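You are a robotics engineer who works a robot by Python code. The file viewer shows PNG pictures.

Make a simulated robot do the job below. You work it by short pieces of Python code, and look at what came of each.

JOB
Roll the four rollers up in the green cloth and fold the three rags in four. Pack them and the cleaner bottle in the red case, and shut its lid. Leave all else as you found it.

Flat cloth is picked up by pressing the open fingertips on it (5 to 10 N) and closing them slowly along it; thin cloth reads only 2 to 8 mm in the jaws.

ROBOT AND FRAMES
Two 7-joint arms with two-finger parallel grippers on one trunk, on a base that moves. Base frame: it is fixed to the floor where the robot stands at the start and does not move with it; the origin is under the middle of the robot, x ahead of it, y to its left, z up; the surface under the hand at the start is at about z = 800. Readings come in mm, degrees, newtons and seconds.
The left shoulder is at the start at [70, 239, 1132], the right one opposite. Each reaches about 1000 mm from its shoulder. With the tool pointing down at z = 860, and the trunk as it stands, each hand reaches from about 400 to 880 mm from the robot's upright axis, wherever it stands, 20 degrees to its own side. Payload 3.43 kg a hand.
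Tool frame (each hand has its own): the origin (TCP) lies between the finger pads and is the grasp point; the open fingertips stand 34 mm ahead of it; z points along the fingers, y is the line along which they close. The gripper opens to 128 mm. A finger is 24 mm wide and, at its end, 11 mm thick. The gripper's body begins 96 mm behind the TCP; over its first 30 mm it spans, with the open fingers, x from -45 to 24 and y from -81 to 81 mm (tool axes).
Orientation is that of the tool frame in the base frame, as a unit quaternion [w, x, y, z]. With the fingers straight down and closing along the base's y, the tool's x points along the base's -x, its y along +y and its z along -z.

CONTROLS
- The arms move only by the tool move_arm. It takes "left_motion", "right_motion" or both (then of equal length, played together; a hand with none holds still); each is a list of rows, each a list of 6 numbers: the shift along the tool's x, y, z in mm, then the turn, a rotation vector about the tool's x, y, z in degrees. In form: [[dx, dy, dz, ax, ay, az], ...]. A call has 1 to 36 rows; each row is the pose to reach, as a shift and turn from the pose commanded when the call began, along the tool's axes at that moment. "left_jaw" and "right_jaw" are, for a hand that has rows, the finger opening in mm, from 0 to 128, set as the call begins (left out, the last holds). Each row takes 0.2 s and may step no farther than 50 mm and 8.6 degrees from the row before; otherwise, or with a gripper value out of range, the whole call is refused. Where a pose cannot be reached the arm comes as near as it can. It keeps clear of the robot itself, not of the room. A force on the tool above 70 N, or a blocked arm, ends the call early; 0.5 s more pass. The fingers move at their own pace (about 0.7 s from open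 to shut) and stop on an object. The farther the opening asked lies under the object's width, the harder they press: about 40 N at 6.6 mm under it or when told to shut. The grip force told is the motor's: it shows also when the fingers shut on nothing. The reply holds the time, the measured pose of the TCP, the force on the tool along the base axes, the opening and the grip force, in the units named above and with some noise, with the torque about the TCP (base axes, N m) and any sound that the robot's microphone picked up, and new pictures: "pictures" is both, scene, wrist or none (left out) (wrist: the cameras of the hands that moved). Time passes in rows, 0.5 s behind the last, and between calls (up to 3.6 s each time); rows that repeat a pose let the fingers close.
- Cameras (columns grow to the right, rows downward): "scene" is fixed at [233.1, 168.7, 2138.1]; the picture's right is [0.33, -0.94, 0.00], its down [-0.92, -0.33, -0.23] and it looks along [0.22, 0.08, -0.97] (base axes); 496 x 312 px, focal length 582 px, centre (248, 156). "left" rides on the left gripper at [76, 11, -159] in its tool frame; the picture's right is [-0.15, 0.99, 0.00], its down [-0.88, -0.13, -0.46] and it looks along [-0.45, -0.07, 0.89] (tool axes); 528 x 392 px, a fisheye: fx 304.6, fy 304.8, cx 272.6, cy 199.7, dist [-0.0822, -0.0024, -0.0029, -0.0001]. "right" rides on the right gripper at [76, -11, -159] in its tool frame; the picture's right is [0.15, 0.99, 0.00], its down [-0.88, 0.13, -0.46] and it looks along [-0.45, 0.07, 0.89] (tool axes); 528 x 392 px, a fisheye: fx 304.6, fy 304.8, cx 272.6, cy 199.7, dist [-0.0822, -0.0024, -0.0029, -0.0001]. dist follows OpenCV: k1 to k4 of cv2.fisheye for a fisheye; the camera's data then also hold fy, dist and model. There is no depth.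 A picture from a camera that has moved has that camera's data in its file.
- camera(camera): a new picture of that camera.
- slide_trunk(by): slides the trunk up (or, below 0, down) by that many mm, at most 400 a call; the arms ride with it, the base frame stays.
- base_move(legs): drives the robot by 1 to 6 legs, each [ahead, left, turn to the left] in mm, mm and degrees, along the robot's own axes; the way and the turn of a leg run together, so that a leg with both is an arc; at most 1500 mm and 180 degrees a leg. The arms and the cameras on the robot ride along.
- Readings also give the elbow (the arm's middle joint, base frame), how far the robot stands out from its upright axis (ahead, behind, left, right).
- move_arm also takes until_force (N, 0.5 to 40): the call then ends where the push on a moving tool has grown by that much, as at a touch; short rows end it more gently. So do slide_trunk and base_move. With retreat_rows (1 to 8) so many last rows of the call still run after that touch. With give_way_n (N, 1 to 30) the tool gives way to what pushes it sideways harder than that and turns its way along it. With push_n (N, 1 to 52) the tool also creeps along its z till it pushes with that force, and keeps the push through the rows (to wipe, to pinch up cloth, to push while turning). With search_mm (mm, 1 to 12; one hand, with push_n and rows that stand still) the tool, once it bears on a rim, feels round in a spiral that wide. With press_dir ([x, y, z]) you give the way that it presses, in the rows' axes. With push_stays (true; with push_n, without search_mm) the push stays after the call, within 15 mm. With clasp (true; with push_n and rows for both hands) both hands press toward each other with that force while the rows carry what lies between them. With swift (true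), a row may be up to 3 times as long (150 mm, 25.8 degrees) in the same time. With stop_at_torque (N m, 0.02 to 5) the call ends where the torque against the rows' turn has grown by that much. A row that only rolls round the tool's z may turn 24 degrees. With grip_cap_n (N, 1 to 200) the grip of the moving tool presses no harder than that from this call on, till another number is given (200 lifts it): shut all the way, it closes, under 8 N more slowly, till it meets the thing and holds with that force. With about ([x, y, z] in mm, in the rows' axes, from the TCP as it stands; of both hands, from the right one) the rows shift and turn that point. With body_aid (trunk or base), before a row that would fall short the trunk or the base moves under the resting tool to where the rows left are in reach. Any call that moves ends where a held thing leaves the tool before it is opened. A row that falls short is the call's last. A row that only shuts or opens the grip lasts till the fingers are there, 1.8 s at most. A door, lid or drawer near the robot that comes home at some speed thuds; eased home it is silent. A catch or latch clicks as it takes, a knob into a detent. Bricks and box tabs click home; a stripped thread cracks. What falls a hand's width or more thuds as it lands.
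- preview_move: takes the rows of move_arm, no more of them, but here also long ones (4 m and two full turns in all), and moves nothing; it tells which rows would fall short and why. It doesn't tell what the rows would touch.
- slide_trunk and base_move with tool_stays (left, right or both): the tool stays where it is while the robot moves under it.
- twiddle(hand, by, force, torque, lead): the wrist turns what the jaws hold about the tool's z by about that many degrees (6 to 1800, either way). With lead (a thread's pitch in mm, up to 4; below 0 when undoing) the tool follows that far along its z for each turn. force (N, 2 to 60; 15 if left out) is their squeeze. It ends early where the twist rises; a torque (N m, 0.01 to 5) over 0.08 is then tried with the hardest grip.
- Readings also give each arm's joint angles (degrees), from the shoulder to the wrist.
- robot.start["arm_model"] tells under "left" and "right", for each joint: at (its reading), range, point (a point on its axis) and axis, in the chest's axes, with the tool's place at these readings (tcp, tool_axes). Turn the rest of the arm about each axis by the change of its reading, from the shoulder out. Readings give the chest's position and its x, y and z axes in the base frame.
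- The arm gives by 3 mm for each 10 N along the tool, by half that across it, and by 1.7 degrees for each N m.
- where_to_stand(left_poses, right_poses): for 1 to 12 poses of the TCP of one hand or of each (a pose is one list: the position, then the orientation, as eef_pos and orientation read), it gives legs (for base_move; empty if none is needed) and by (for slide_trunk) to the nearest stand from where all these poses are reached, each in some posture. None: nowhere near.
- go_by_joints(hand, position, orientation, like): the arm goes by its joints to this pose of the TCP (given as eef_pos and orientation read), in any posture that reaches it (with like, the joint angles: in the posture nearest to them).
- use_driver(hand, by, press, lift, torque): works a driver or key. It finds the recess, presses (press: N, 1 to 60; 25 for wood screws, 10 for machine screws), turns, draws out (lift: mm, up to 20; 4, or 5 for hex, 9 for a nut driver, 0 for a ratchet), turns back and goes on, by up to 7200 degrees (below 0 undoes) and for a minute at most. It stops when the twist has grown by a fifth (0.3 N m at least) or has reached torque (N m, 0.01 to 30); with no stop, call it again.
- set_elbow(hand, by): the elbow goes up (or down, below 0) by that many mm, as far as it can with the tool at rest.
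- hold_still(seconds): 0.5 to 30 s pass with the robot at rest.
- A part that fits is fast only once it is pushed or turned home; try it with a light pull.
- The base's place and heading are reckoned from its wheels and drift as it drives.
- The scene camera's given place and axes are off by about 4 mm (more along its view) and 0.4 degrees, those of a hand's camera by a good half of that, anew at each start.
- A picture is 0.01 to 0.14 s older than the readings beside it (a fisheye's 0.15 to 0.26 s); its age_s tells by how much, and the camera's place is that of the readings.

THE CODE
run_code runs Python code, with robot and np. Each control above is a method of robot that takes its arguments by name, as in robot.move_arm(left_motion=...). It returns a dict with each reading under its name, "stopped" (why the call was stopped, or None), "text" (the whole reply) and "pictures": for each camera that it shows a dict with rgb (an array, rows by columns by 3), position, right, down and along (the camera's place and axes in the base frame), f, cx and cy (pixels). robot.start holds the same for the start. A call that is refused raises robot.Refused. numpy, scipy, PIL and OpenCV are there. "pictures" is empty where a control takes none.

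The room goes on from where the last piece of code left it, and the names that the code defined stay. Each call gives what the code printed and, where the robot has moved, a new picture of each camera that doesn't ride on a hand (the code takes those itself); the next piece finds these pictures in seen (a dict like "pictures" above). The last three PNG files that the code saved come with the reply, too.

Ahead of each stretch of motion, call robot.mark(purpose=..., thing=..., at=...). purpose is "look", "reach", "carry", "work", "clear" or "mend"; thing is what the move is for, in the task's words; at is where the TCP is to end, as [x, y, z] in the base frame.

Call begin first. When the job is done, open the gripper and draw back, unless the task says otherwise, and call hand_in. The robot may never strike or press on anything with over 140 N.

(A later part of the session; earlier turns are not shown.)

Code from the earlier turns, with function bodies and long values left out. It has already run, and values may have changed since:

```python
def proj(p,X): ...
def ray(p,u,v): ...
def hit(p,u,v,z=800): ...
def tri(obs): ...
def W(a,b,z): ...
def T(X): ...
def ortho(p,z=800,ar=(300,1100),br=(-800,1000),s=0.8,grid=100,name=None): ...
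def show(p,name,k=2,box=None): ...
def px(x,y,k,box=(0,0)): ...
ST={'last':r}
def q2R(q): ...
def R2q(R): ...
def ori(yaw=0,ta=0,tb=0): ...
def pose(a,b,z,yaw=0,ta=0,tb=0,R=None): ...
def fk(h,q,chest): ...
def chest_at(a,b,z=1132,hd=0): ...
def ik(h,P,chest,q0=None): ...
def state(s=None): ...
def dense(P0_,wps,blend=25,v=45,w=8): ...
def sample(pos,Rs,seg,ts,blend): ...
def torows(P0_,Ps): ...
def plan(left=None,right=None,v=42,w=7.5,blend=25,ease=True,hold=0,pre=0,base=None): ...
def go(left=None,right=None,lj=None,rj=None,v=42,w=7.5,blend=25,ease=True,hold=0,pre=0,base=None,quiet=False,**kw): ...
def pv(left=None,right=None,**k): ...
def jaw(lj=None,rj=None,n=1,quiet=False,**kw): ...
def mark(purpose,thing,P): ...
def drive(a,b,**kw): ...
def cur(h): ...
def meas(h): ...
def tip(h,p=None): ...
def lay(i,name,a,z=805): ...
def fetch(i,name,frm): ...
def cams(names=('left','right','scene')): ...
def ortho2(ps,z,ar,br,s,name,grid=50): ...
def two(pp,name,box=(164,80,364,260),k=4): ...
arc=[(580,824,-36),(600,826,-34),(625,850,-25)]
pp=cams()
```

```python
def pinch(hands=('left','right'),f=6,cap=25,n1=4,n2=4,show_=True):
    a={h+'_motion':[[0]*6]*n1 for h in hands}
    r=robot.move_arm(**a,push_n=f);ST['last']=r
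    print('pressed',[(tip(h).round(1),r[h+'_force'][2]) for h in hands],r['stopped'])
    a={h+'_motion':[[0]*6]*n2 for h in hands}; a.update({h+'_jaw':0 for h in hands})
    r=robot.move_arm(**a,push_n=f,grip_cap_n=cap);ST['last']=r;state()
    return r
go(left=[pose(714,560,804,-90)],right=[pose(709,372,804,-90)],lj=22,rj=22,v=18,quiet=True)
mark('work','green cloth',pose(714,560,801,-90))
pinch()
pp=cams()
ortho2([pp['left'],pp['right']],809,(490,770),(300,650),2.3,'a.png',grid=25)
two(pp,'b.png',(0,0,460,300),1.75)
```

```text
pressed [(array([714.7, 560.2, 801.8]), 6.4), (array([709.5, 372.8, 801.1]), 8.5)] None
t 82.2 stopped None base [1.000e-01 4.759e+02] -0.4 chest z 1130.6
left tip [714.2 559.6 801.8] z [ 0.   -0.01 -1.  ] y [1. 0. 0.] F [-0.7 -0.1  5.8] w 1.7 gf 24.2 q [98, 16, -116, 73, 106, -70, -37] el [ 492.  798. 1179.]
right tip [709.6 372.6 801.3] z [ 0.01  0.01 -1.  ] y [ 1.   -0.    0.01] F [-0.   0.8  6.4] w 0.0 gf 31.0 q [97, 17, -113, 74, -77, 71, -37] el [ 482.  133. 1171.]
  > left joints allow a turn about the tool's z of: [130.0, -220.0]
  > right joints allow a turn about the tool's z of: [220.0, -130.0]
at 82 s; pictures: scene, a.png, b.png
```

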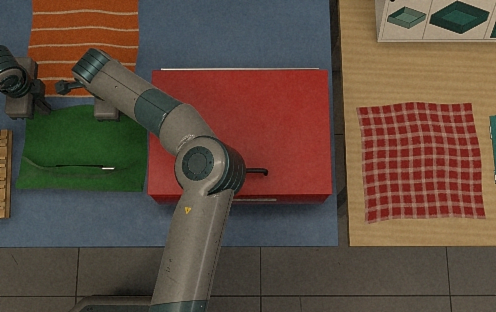

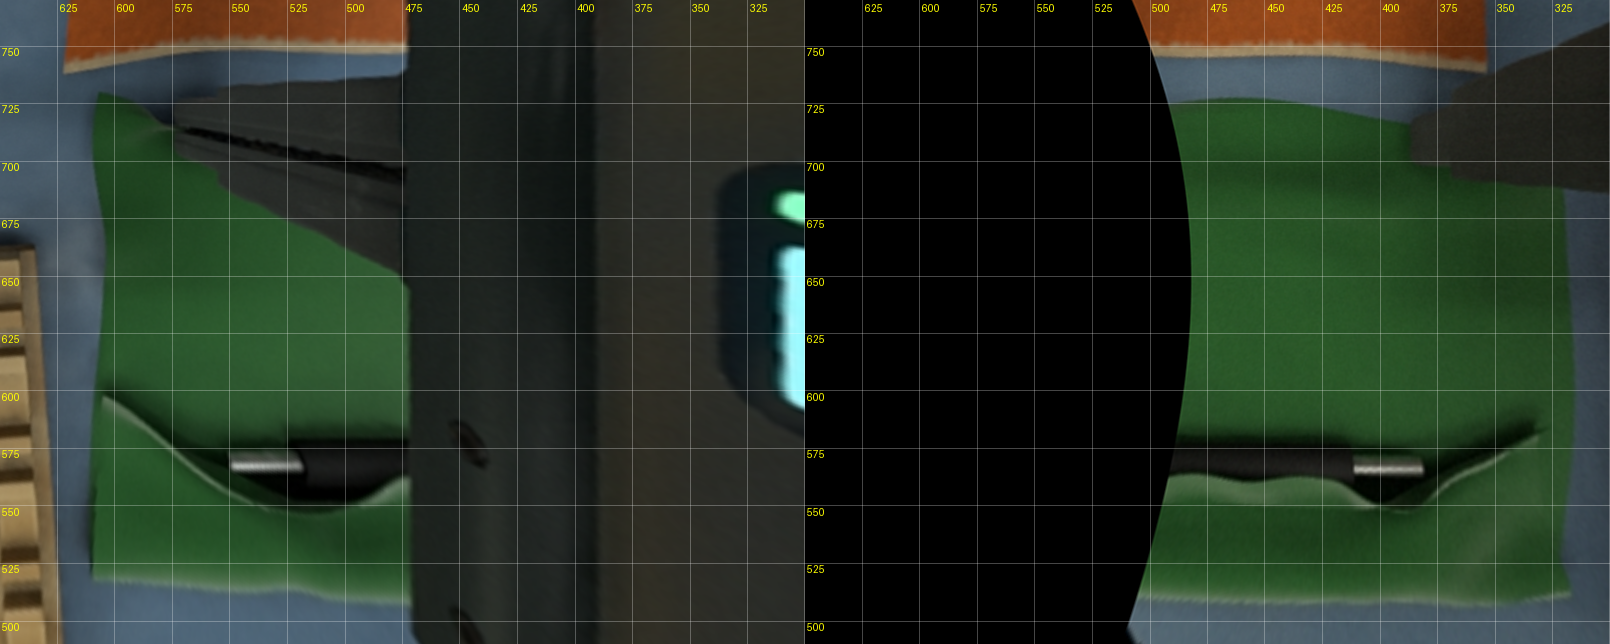

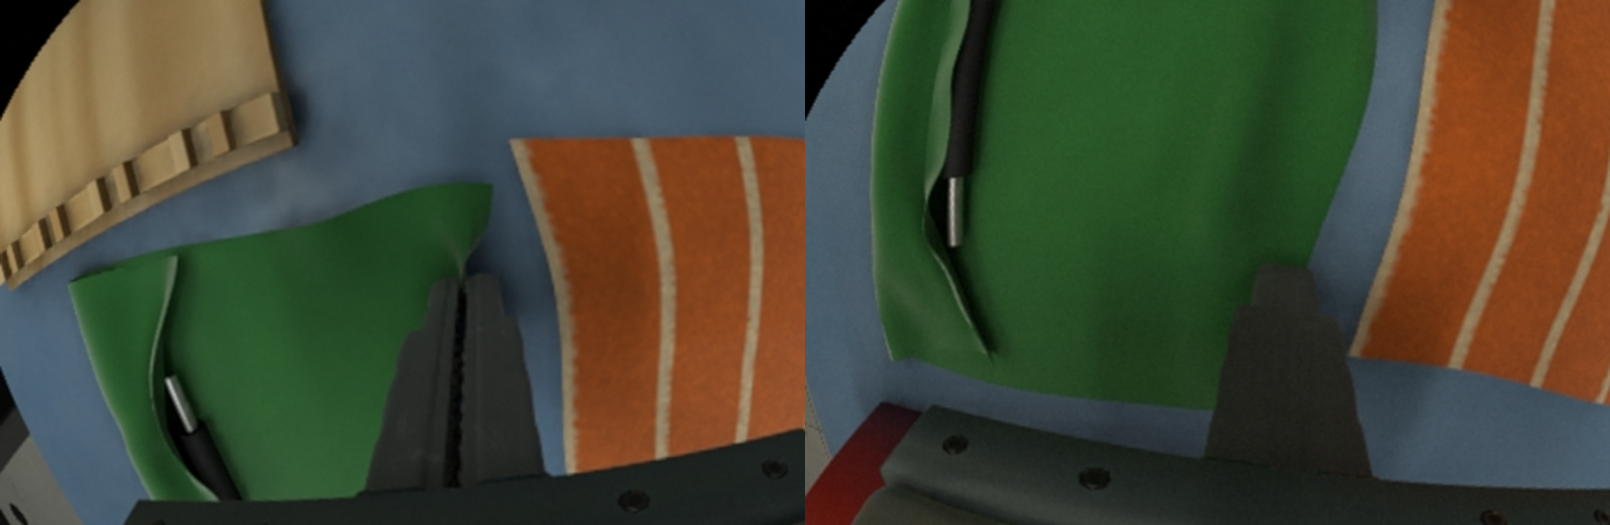

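```python
mark('mend','green cloth',pose(699,372,801,-90))
go(right=[pose(708,372,811,-90)],v=12,quiet=True)
go(right=[pose(699,372,812,-90),pose(699,372,804,-90)],rj=30,v=8,blend=5,quiet=True,grip_cap_n=200)
pinch(('right',),f=7)
pp=cams()
ortho2([pp['left'],pp['right']],809,(490,770),(300,650),2.3,'a.png',grid=25)
```

```text
t 83.5 stopped stopped in row 1 (right hand): the held thing left the tool; the commanded pose is now the measured one base [1.000e-01 4.759e+02] -0.5 chest z 1130.4
left tip [714.4 559.4 801.8] z [-0.   -0.01 -1.  ] y [ 1.  0. -0.] F [-0.6  0.2  1.6] w 1.7 gf 24.5 q [99, 16, -116, 73, 106, -70, -37] el [ 491.  799. 1180.]
right tip [707.7 371.8 810. ] z [-0. -0. -1.] y [ 1.  0. -0.] F [0.6 0.5 0.3] w 0.0 gf 31.6 q [98, 17, -113, 74, -77, 73, -37] el [ 482.  133. 1177.]
  > right joints allow a turn about the tool's z of: [220.0, -130.0]
  > stopped in row 1 (right hand): the held thing left the tool; the commanded pose is now the measured one
pressed [(array([698.9, 372. , 801.1]), 8.4)] None
t 87.8 stopped None base [1.000e-01 4.759e+02] -0.5 chest z 1130.5
left tip [714.2 559.6 801.9] z [ 0.   -0.01 -1.  ] y [1. 0. 0.] F [-0.4  0.   0.9] w 1.7 gf 24.0 q [98, 16, -116, 73, 106, -70, -37] el [ 491.  799. 1179.]
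right tip [698.8 372.3 801.2] z [ 0.  0. -1.] y [1. 0. 0.] F [-0.9  0.5  6.6] w 2.1 gf 24.2 q [98, 18, -113, 77, -78, 71, -35] el [ 481.  127. 1174.]
  > right joints allow a turn about the tool's z of: [220.0, -130.0]
at 88 s; pictures: scene, a.png
```

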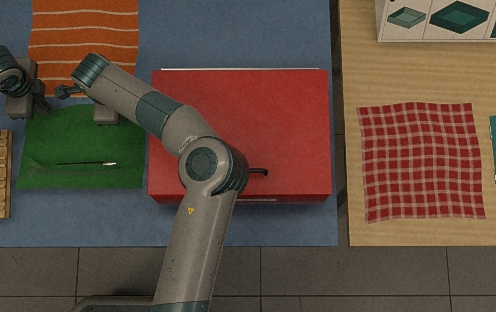

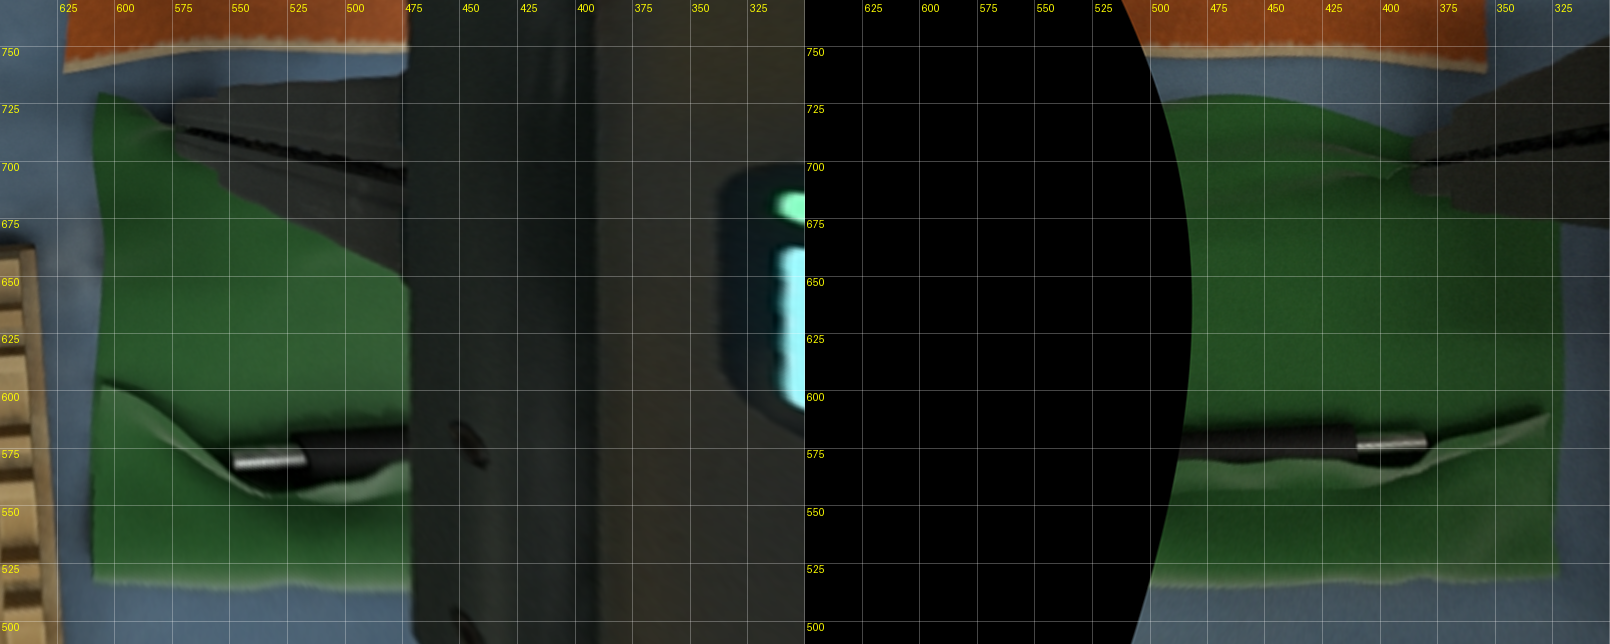

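```python
def invol(L,off,phis,slack):
    out=[]
    for ph,sl in zip(phis,slack):
        f=np.radians(ph); d=np.array([np.cos(f),np.sin(f)]); n=np.array([np.sin(f),-np.cos(f)])
        c=np.array([569+off,809.5]); rem=L-10*f-sl
        if ph>156: c=np.array([538.5+off,823]); rem-=33.4
        out.append(c+10*n+rem*d)
    return out
phis=[12,30,60,90,120,156,175,196]; sl=[2,4,5,5,4,2,0,-2]; tl=[0,0,0,3,7,12,15,16]
aL=invol(145,0,phis,sl); aR=invol(121,9,phis,sl)
print(np.round(aL),np.round(aR))
A=dict(left=[pose(p[0],560,p[1],-90,t) for p,t in zip(aL,tl)],right=[pose(p[0],372,p[1],-90,t) for p,t in zip(aR,tl)])
pv(**A,v=22)
```

```text
[[709. 829.]
 [692. 869.]
 [642. 917.]
 [579. 934.]
 [518. 918.]
 [467. 866.]
 [459. 840.]
 [459. 811.]] [[694. 824.]
 [680. 857.]
 [639. 896.]
 [588. 910.]
 [539. 898.]
 [498. 856.]
 [492. 838.]
 [491. 817.]]
every row is in reach
at 88 s; pictures: scene
```

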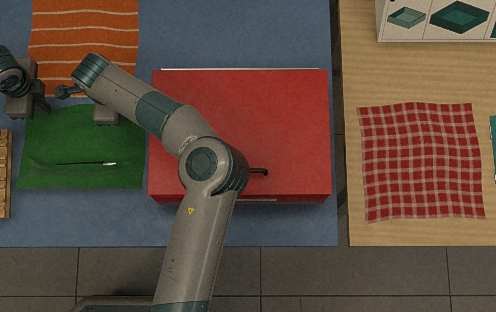

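```python
mark('work','green cloth',A['left'][-1])
go(**A,v=22,blend=15)
pp=cams()
ortho2([pp['left'],pp['right']],815,(400,680),(300,650),2.3,'a.png',grid=25)
two(pp,'b.png',(68,0,528,300),1.75)
```

```text
t 92.5 stopped None base [1.000e-01 4.759e+02] -0.5 chest z 1130.0
left tip [459.5 559.6 810.7] z [ 0.27 -0.   -0.96] y [0.96 0.   0.27] F [ 1.  -0.8 -0.7] w 1.7 gf 24.2 q [109, 20, -123, 137, 67, -67, 31] el [ 468.  835. 1247.]
right tip [490.7 372.6 816.3] z [ 0.27 -0.   -0.96] y [ 0.96 -0.    0.27] F [ 0.7 -0.   0.8] w 2.1 gf 24.2 q [106, 26, -119, 133, -110, 69, 20] el [ 453.   72. 1225.]
  > left joints allow a turn about the tool's z of: [220.0, -160.0]
  > right joints allow a turn about the tool's z of: [160.0, -200.0]
at 93 s; pictures: scene, a.png, b.png
```

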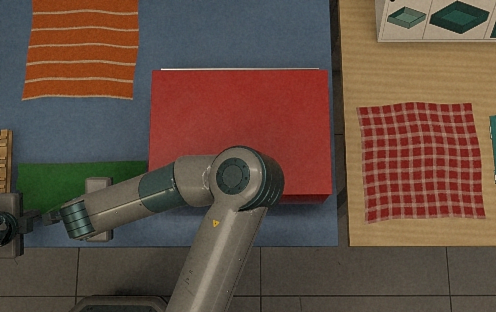

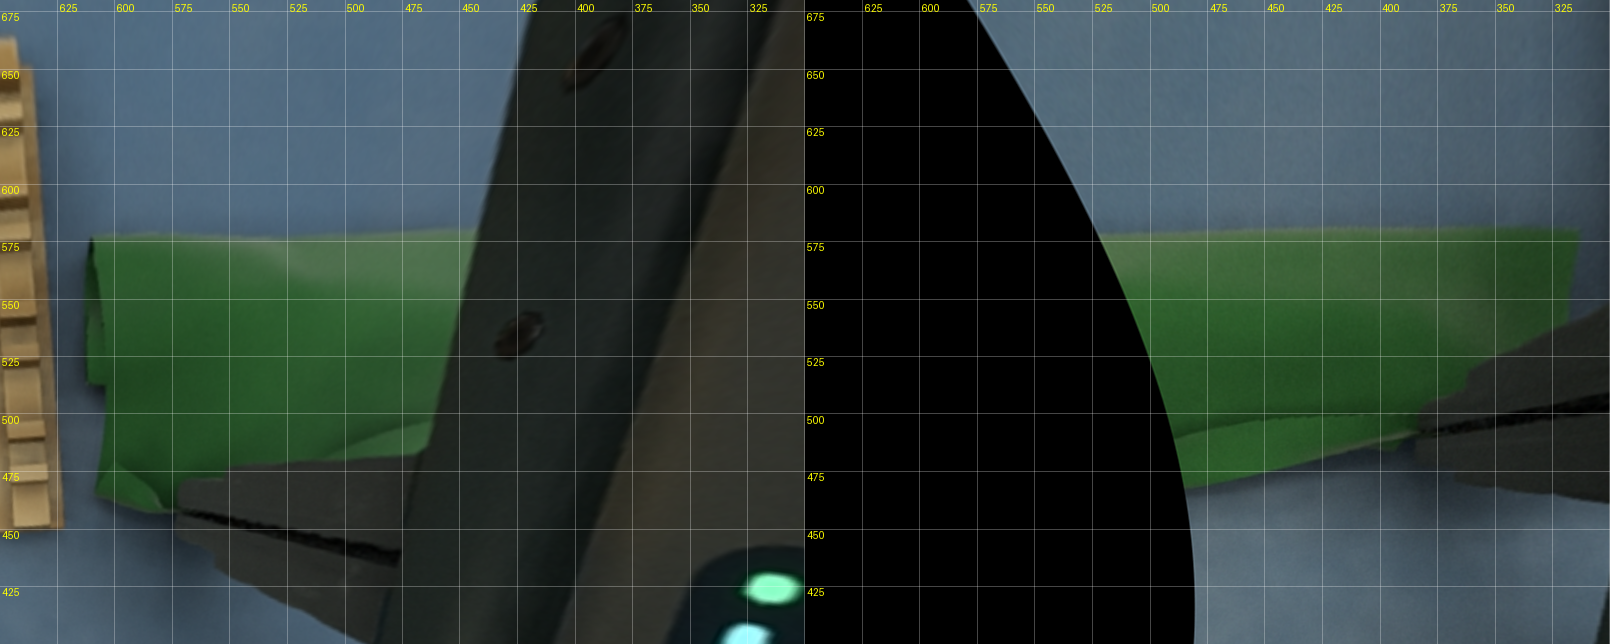

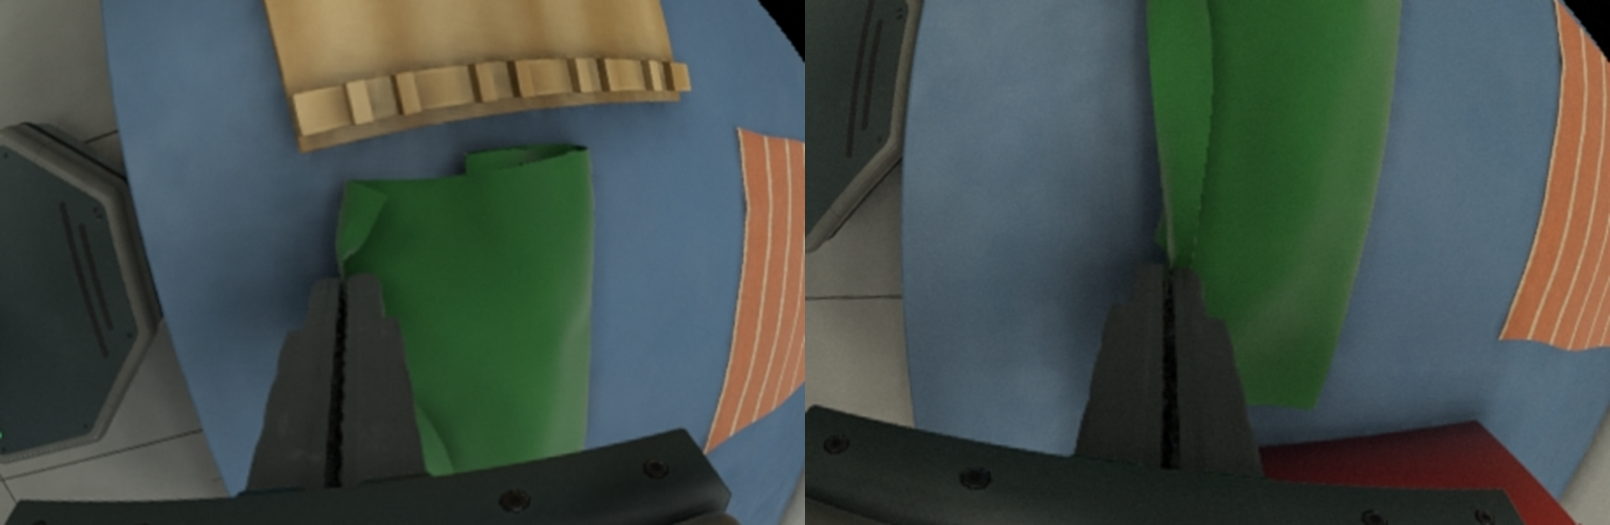

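```python
mark('clear','green cloth',pose(430,560,850,-90))
A=dict(left=[pose(450,560,805,-90,10),pose(425,560,805,-90,3),pose(425,560,850,-90,0)],right=[pose(478,372,805.5,-90,10),pose(435,372,805,-90,3),pose(435,372,850,-90,0)])
go(**A,lj=14,rj=14,v=14,pre=1,blend=8,grip_cap_n=200)
pp=cams()
ortho2([pp['left'],pp['right']],808,(400,680),(300,650),2.3,'a.png',grid=25)
two(pp,'b.png',(68,0,528,300),1.75)
```

```text
t 95.2 stopped None base [1.000e-01 4.759e+02] -0.5 chest z 1131.3
left tip [424.8 560.3 850. ] z [ 0.  0. -1.] y [ 1. -0.  0.] F [-0.4  0.4 -0.8] w 13.9 gf 0.1 q [113, 24, -118, 132, 94, -63, 13] el [ 452.  860. 1273.]
right tip [435.  371.2 850. ] z [-0.  0. -1.] y [ 1.  0. -0.] F [0.3 0.5 0.1] w 14.1 gf 0.0 q [110, 28, -115, 131, -87, 67, 8] el [ 440.   58. 1250.]
  > left joints allow a turn about the tool's z of: [180.0, -160.0]
  > right joints allow a turn about the tool's z of: [160.0, -180.0]
at 95 s; pictures: scene, a.png, b.png
```

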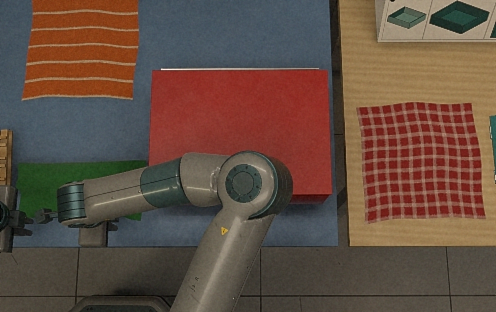

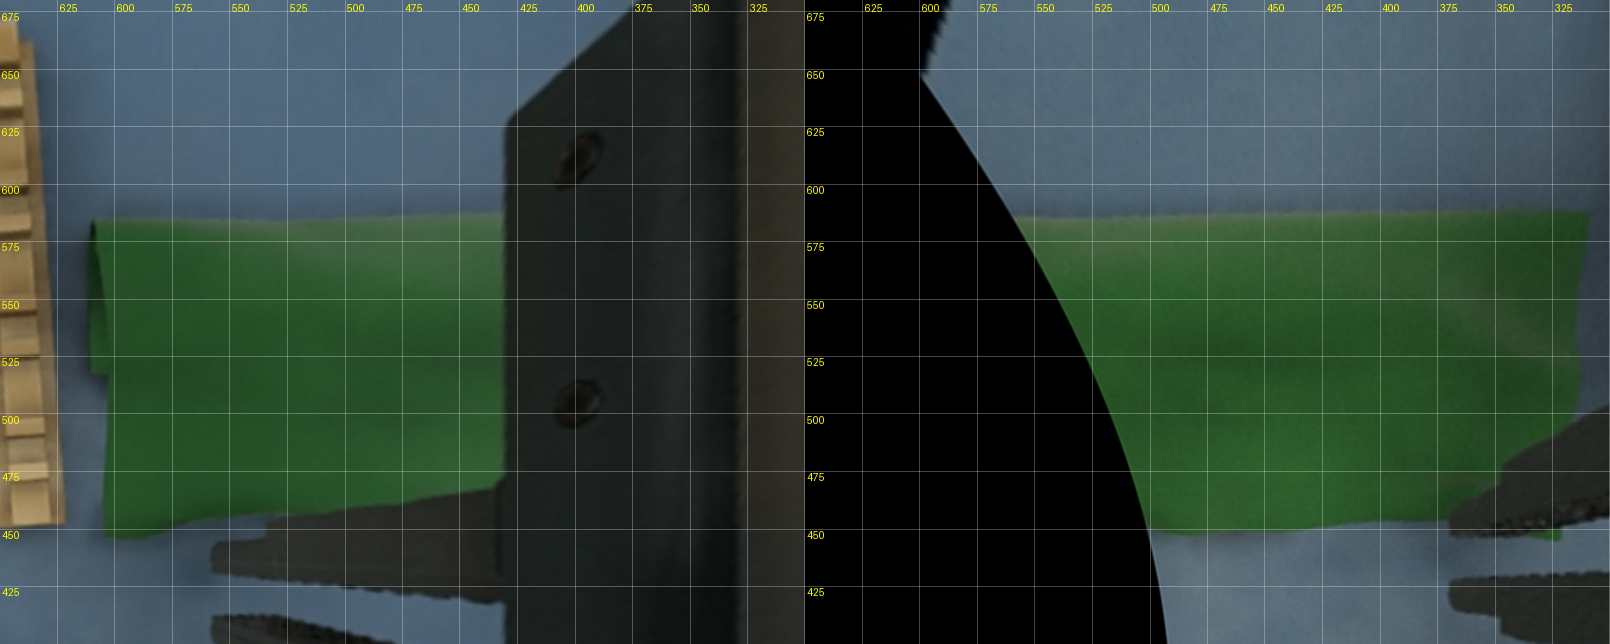

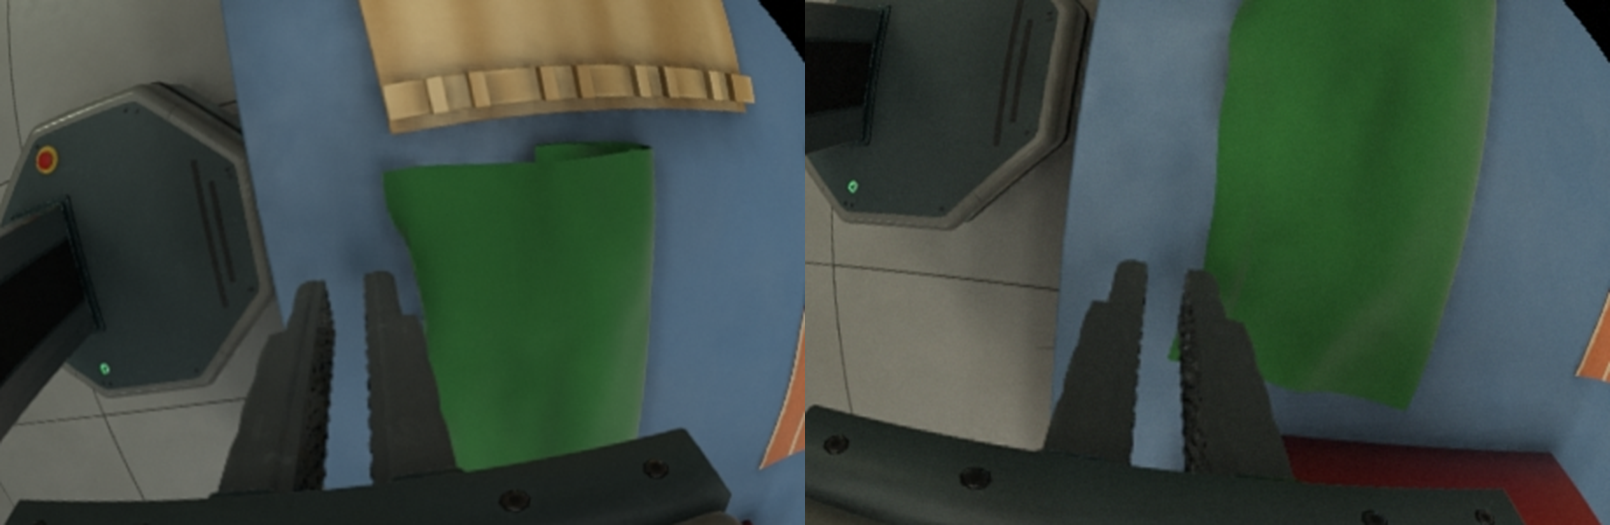

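```python
mark('reach','roll of rollers',pose(552,465,805,-90))
go(left=[pose(480,545,870,-90),pose(552,465,865,-90),pose(552,465,845,-90)],right=[pose(435,355,980,-90),pose(470,260,1020,-90),pose(480,240,1025,-90)],lj=86,blend=30)
pp=cams()
ortho(pp['left'],812,(420,660),(330,640),3.5,25,'a.png')
ortho(pp['scene'],812,(420,660),(290,640),3.5,25,'b.png')
```

```text
t 97.9 stopped None base [1.000e-01 4.759e+02] -0.5 chest z 1130.8
left tip [552.1 465.2 844.2] z [-0.  0. -1.] y [ 1. -0. -0.] F [-0.1 -0.4  0.2] w 86.3 gf 0.0 q [107, 12, -115, 102, 103, -66, -6] el [ 483.  772. 1245.]
right tip [ 479.6  241.1 1025.5] z [ 0. -0. -1.] y [ 1. -0.  0.] F [-0.  -0.7  0.3] w 14.1 gf 0.1 q [125, 48, -107, 121, -66, 87, -21] el [ 326.  -60. 1303.]
  > left joints allow a turn about the tool's z of: [160.0, -200.0]
  > right joints allow a turn about the tool's z of: [210.0, -160.0]
at 98 s; pictures: scene, a.png, b.png
```

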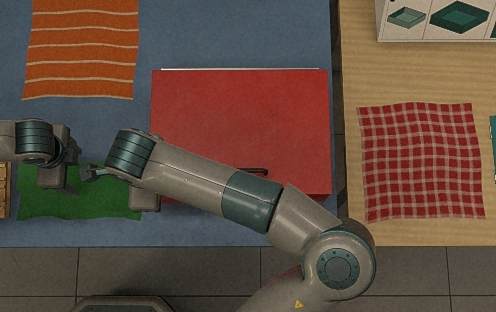

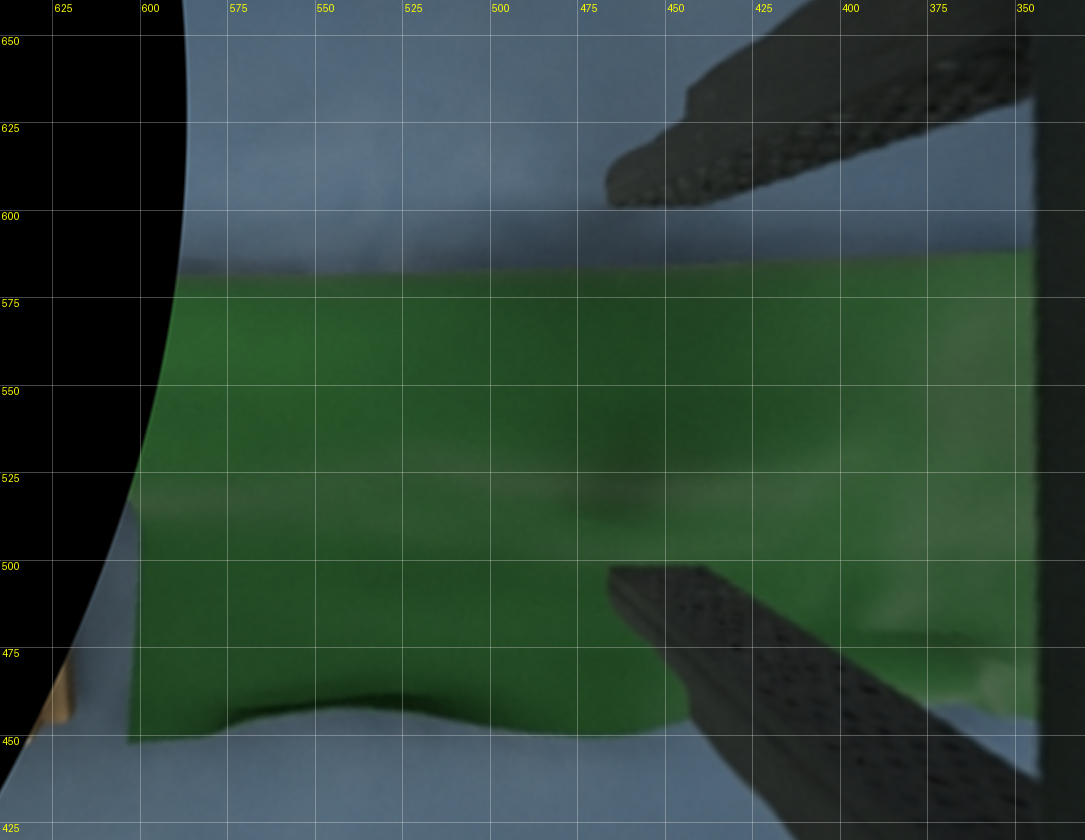

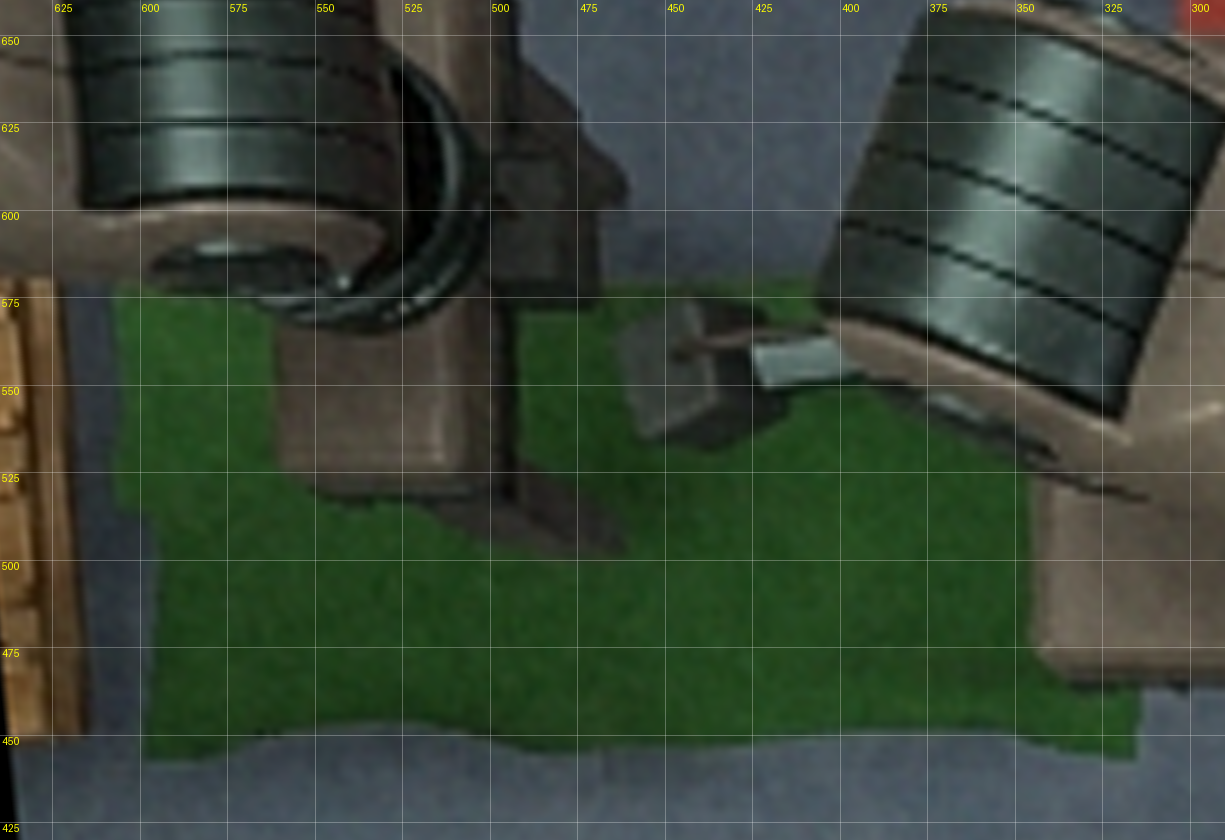

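```python
go(left=[pose(551,466,804.5,-88.5)],v=14)
jaw(lj=30,n=2,grip_cap_n=12)
pp=cams()
show(pp['left'],'a.png',3,(100,0,440,300))
```

```text
t 99.2 stopped None base [1.000e-01 4.759e+02] -0.5 chest z 1131.4
left tip [551.4 466.8 804.4] z [-0. -0. -1.] y [ 1.    0.03 -0.  ] F [ 0.2 -0.2  0.5] w 86.3 gf 0.1 q [104, 11, -118, 102, 100, -63, -3] el [ 490.  767. 1223.]
right tip [ 479.5  241.  1025.4] z [ 0. -0. -1.] y [ 1.   -0.01  0.  ] F [ 0.2 -0.4  0.5] w 14.1 gf 0.1 q [125, 48, -107, 121, -66, 87, -21] el [ 326.  -60. 1303.]
  > left joints allow a turn about the tool's z of: [170.0, -190.0]
t 102.3 stopped None base [1.000e-01 4.759e+02] -0.5 chest z 1131.4
left tip [551.7 466.5 805.5] z [-0. -0. -1.] y [ 1.    0.03 -0.  ] F [-0.6 -0.2  1.5] w 48.8 gf 10.3 q [104, 11, -118, 101, 100, -64, -3] el [ 490.  767. 1223.]
right tip [ 479.5  241.2 1025.4] z [ 0. -0. -1.] y [ 1.   -0.01  0.  ] F [-0.  -0.3  0.3] w 14.1 gf 0.0 q [125, 48, -107, 121, -66, 87, -21] el [ 326.  -60. 1303.]
  > left joints allow a turn about the tool's z of: [170.0, -190.0]
at 102 s; pictures: scene, a.png
```

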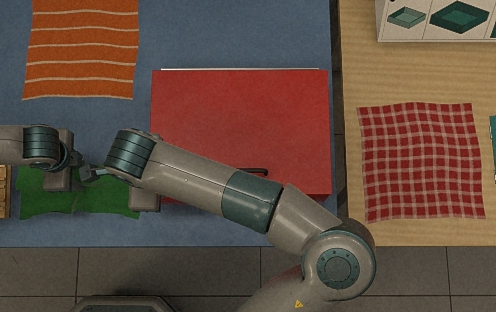

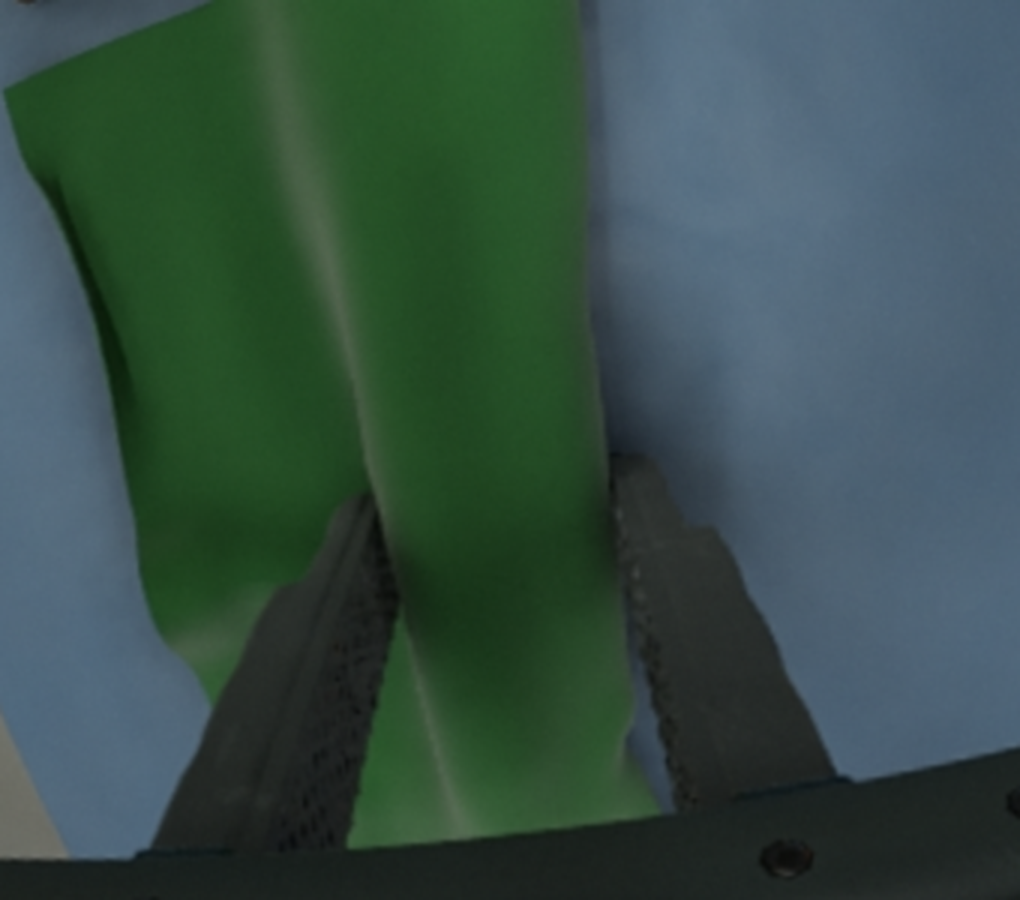

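```python
mark('work','roll of rollers',pose(470,466,806,-90))
go(left=[pose(552,466,830,-89),pose(590,466,890,-90)],v=16,lj=28,grip_cap_n=16,blend=20)
pp=cams()
two(pp,'a.png',(0,0,528,300),1.55)
ortho(pp['scene'],880,(420,700),(290,640),3.5,25,'b.png')
```

```text
t 104.3 stopped None base [1.000e-01 4.759e+02] -0.5 chest z 1131.4
left tip [589.  465.8 889.3] z [ 0. -0. -1.] y [ 1. -0.  0.] F [-0.9 -0.2 -3.9] w 48.5 gf 14.2 q [110, 12, -112, 95, 108, -71, -13] el [ 478.  774. 1262.]
right tip [ 479.6  241.1 1025.3] z [ 0. -0. -1.] y [ 1.   -0.01  0.  ] F [ 0.3 -0.4  0.1] w 14.1 gf 0.0 q [125, 48, -107, 121, -66, 87, -21] el [ 326.  -60. 1303.]
  > left joints allow a turn about the tool's z of: [160.0, -210.0]
at 104 s; pictures: scene, a.png, b.png
```

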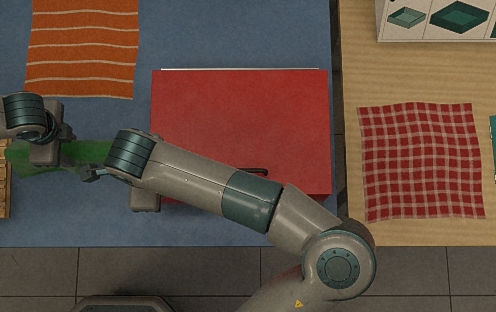

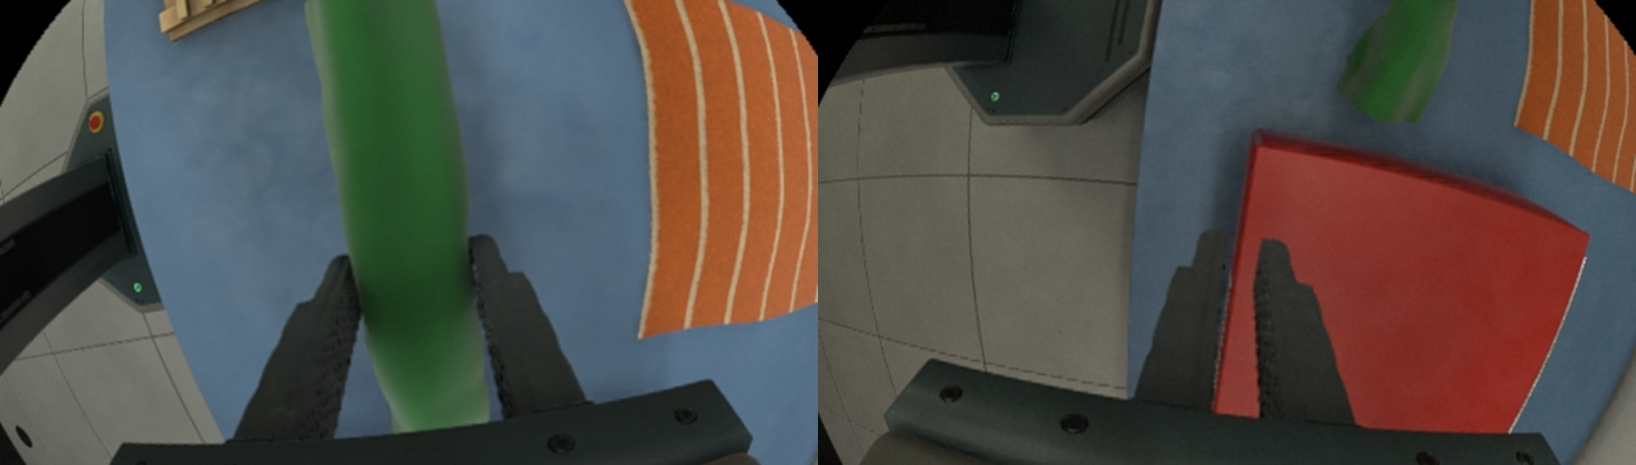

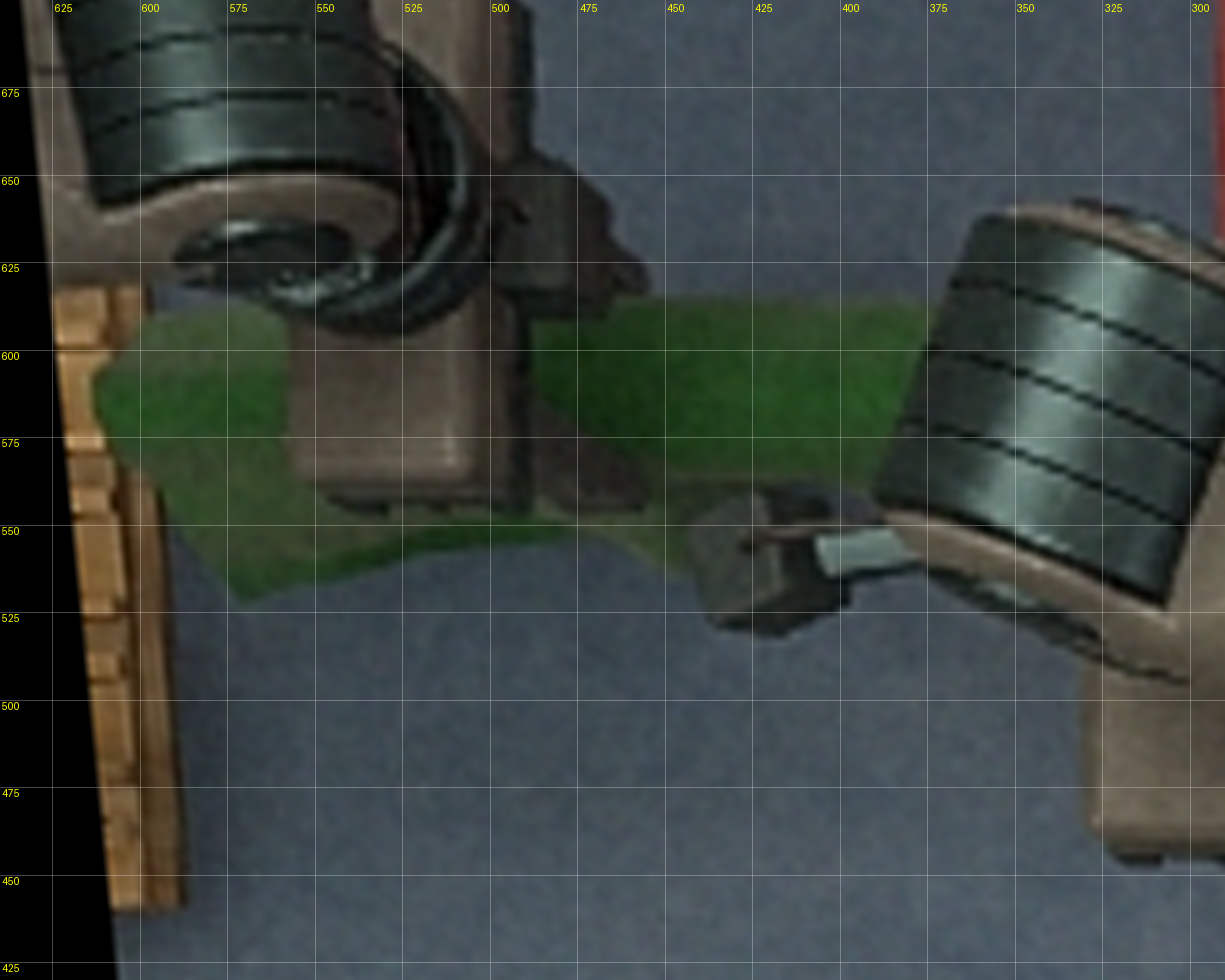

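```python
go(left=[pose(585,466,866,-90,12),pose(540,466,845,-90,15),pose(490,466,825,-90,8),pose(462,466,812,-90,0)],v=16,blend=15,quiet=True)
go(left=[pose(458,466,801,-90)],v=3,ease=False,until_force=6)
pp=cams()
two(pp,'a.png',(0,0,528,300),1.55)
ortho(pp['scene'],810,(380,600),(290,640),3.5,25,'b.png')
```

```text
t 109.7 stopped stopped in row 5 (left hand): the force on the tool changed by as much as was asked; the commanded pose now lies on the row's line, as far along as the tool got base [1.000e-01 4.759e+02] -0.5 chest z 1130.6
left tip [460.3 465.6 807.9] z [ 0.  0. -1.] y [1. 0. 0.] F [ 0.7  0.1 -1.9] w 48.3 gf 13.7 q [107, 11, -118, 117, 94, -61, 12] el [ 486.  762. 1241.]
right tip [ 479.8  241.1 1025.2] z [ 0. -0. -1.] y [ 1.   -0.01  0.  ] F [ 0.2 -0.3  0.5] w 14.1 gf 0.0 q [125, 48, -107, 121, -65, 87, -21] el [ 326.  -60. 1303.]
  > left joints allow a turn about the tool's z of: [180.0, -160.0]
  > stopped in row 5 (left hand): the force on the tool changed by as much as was asked; the commanded pose now lies on the row's line, as far along as the tool got
at 110 s; pictures: scene, a.png, b.png
```

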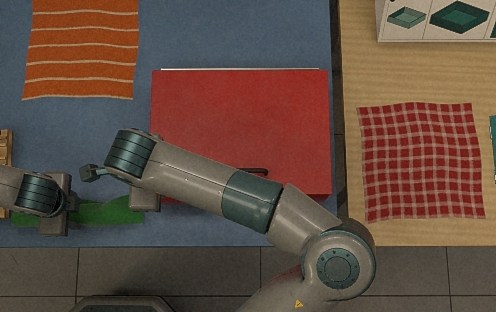

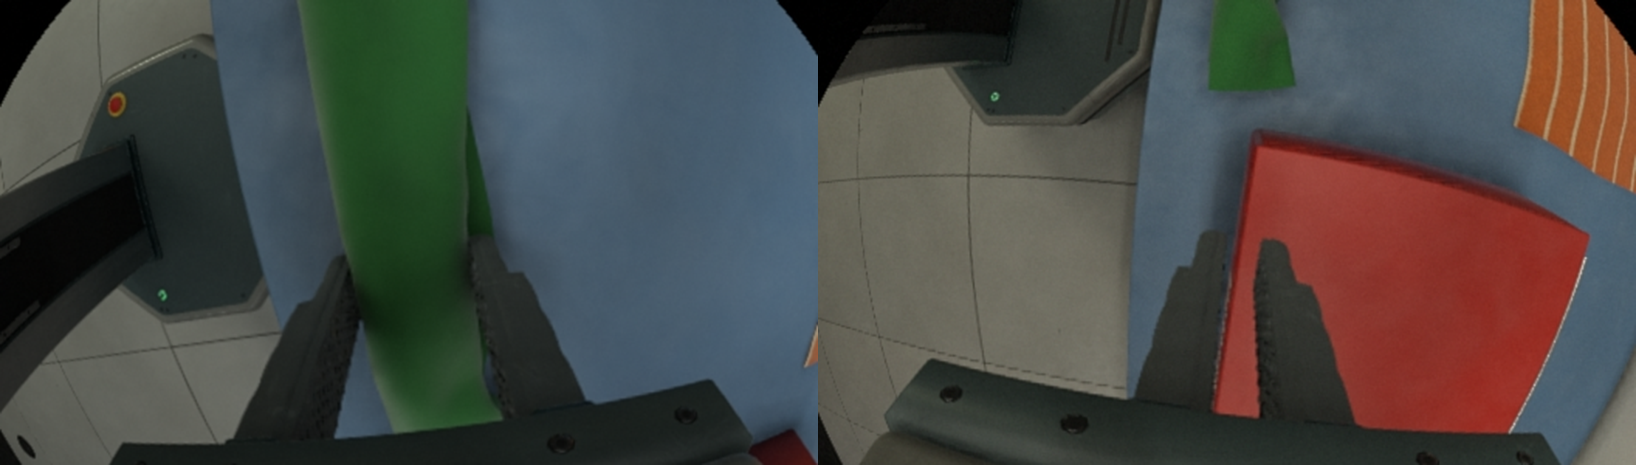

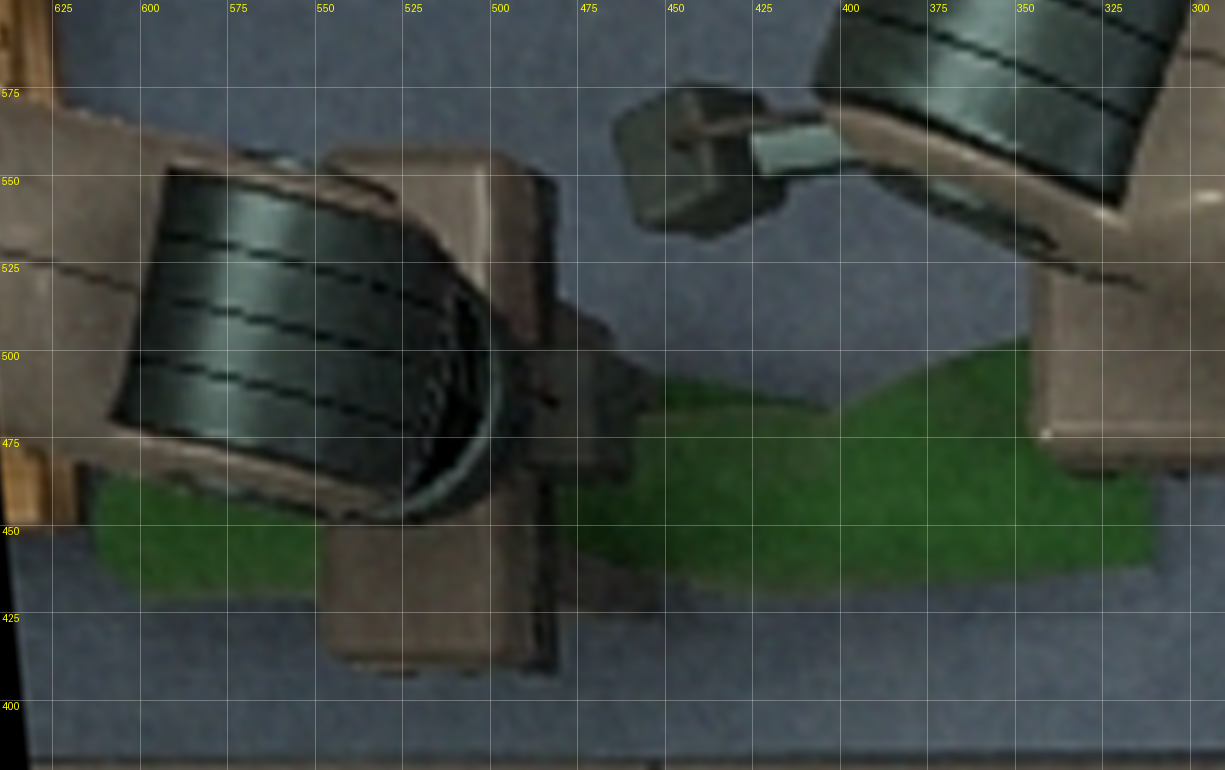

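```python
mark('clear','roll of rollers',pose(460,466,880,-90))
go(left=[pose(460,466,850,-90),pose(475,490,900,-90)],lj=66,v=25,pre=1,quiet=True,grip_cap_n=200)
pp=cams(('left',)); show(pp['left'],'a.png',2.5,(60,0,460,300))
mark('reach','orange rag',pose(878,585,803,-90))
t0=ST['last']['t']
drive(80,485)
A=dict(left=[pose(780,585,920,-90),pose(878,585,900,-90)],right=[pose(760,380,1000,-90),pose(878,387,900,-90)])
pv(**A,blend=60)
```

```text
t 113.4 stopped None base [ 82.  486.9] -0.4 chest z 1130.3
left tip [554.1 500.  899.6] z [-0.   -0.01 -1.  ] y [ 1. -0. -0.] F [-0.8 -0.2 -0.1] w 66.3 gf 0.1 q [114, 17, -112, 118, 105, -67, 4] el [ 539.  818. 1293.]
right tip [ 558.8  251.  1025.8] z [ 0. -0. -1.] y [ 1. -0.  0.] F [-0.1 -0.1  0.4] w 14.1 gf 0.0 q [125, 48, -107, 121, -65, 87, -21] el [ 406.  -51. 1303.]
every row is in reach
at 113 s; pictures: scene, a.png
```

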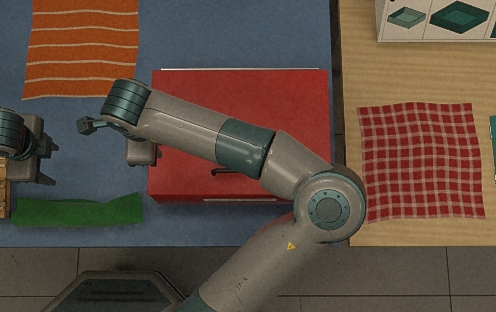

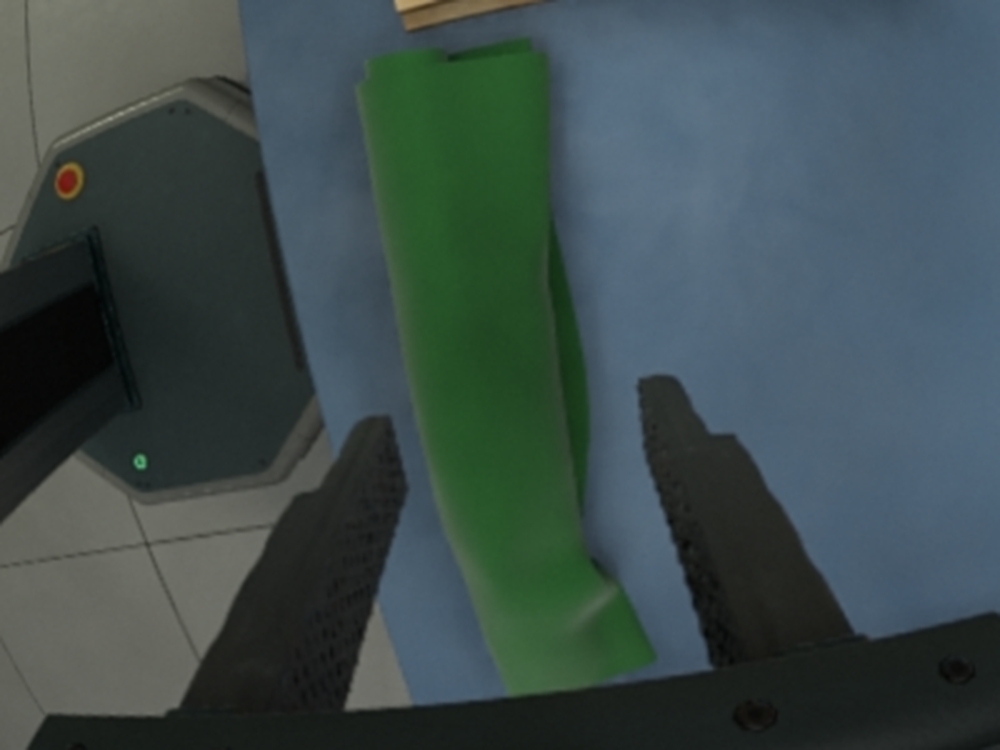

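```python
go(**A,blend=60,lj=32,rj=32)
pp=cams()
ortho2([pp['left'],pp['right']],802,(700,1060),(320,660),2.3,'a.png',grid=25)
```

```text
t 117.0 stopped None base [ 81.8 486.9] -0.4 chest z 1130.3
left tip [878.2 585.5 899.9] z [ 0.  0. -1.] y [ 1. -0.  0.] F [-0.2 -0.5 -0.2] w 32.3 gf 0.1 q [100, 8, -111, 44, 111, -84, -56] el [ 576.  747. 1196.]
right tip [878.7 387.2 899.8] z [ 0. -0. -1.] y [ 1. -0.  0.] F [-0.2 -0.2  0. ] w 31.9 gf 0.0 q [99, 6, -108, 42, -72, 86, -57] el [ 573.  230. 1189.]
  > left joints allow a turn about the tool's z of: [110.0, -230.0]
  > right joints allow a turn about the tool's z of: [240.0, -110.0]
at 117 s; pictures: scene, a.png
```

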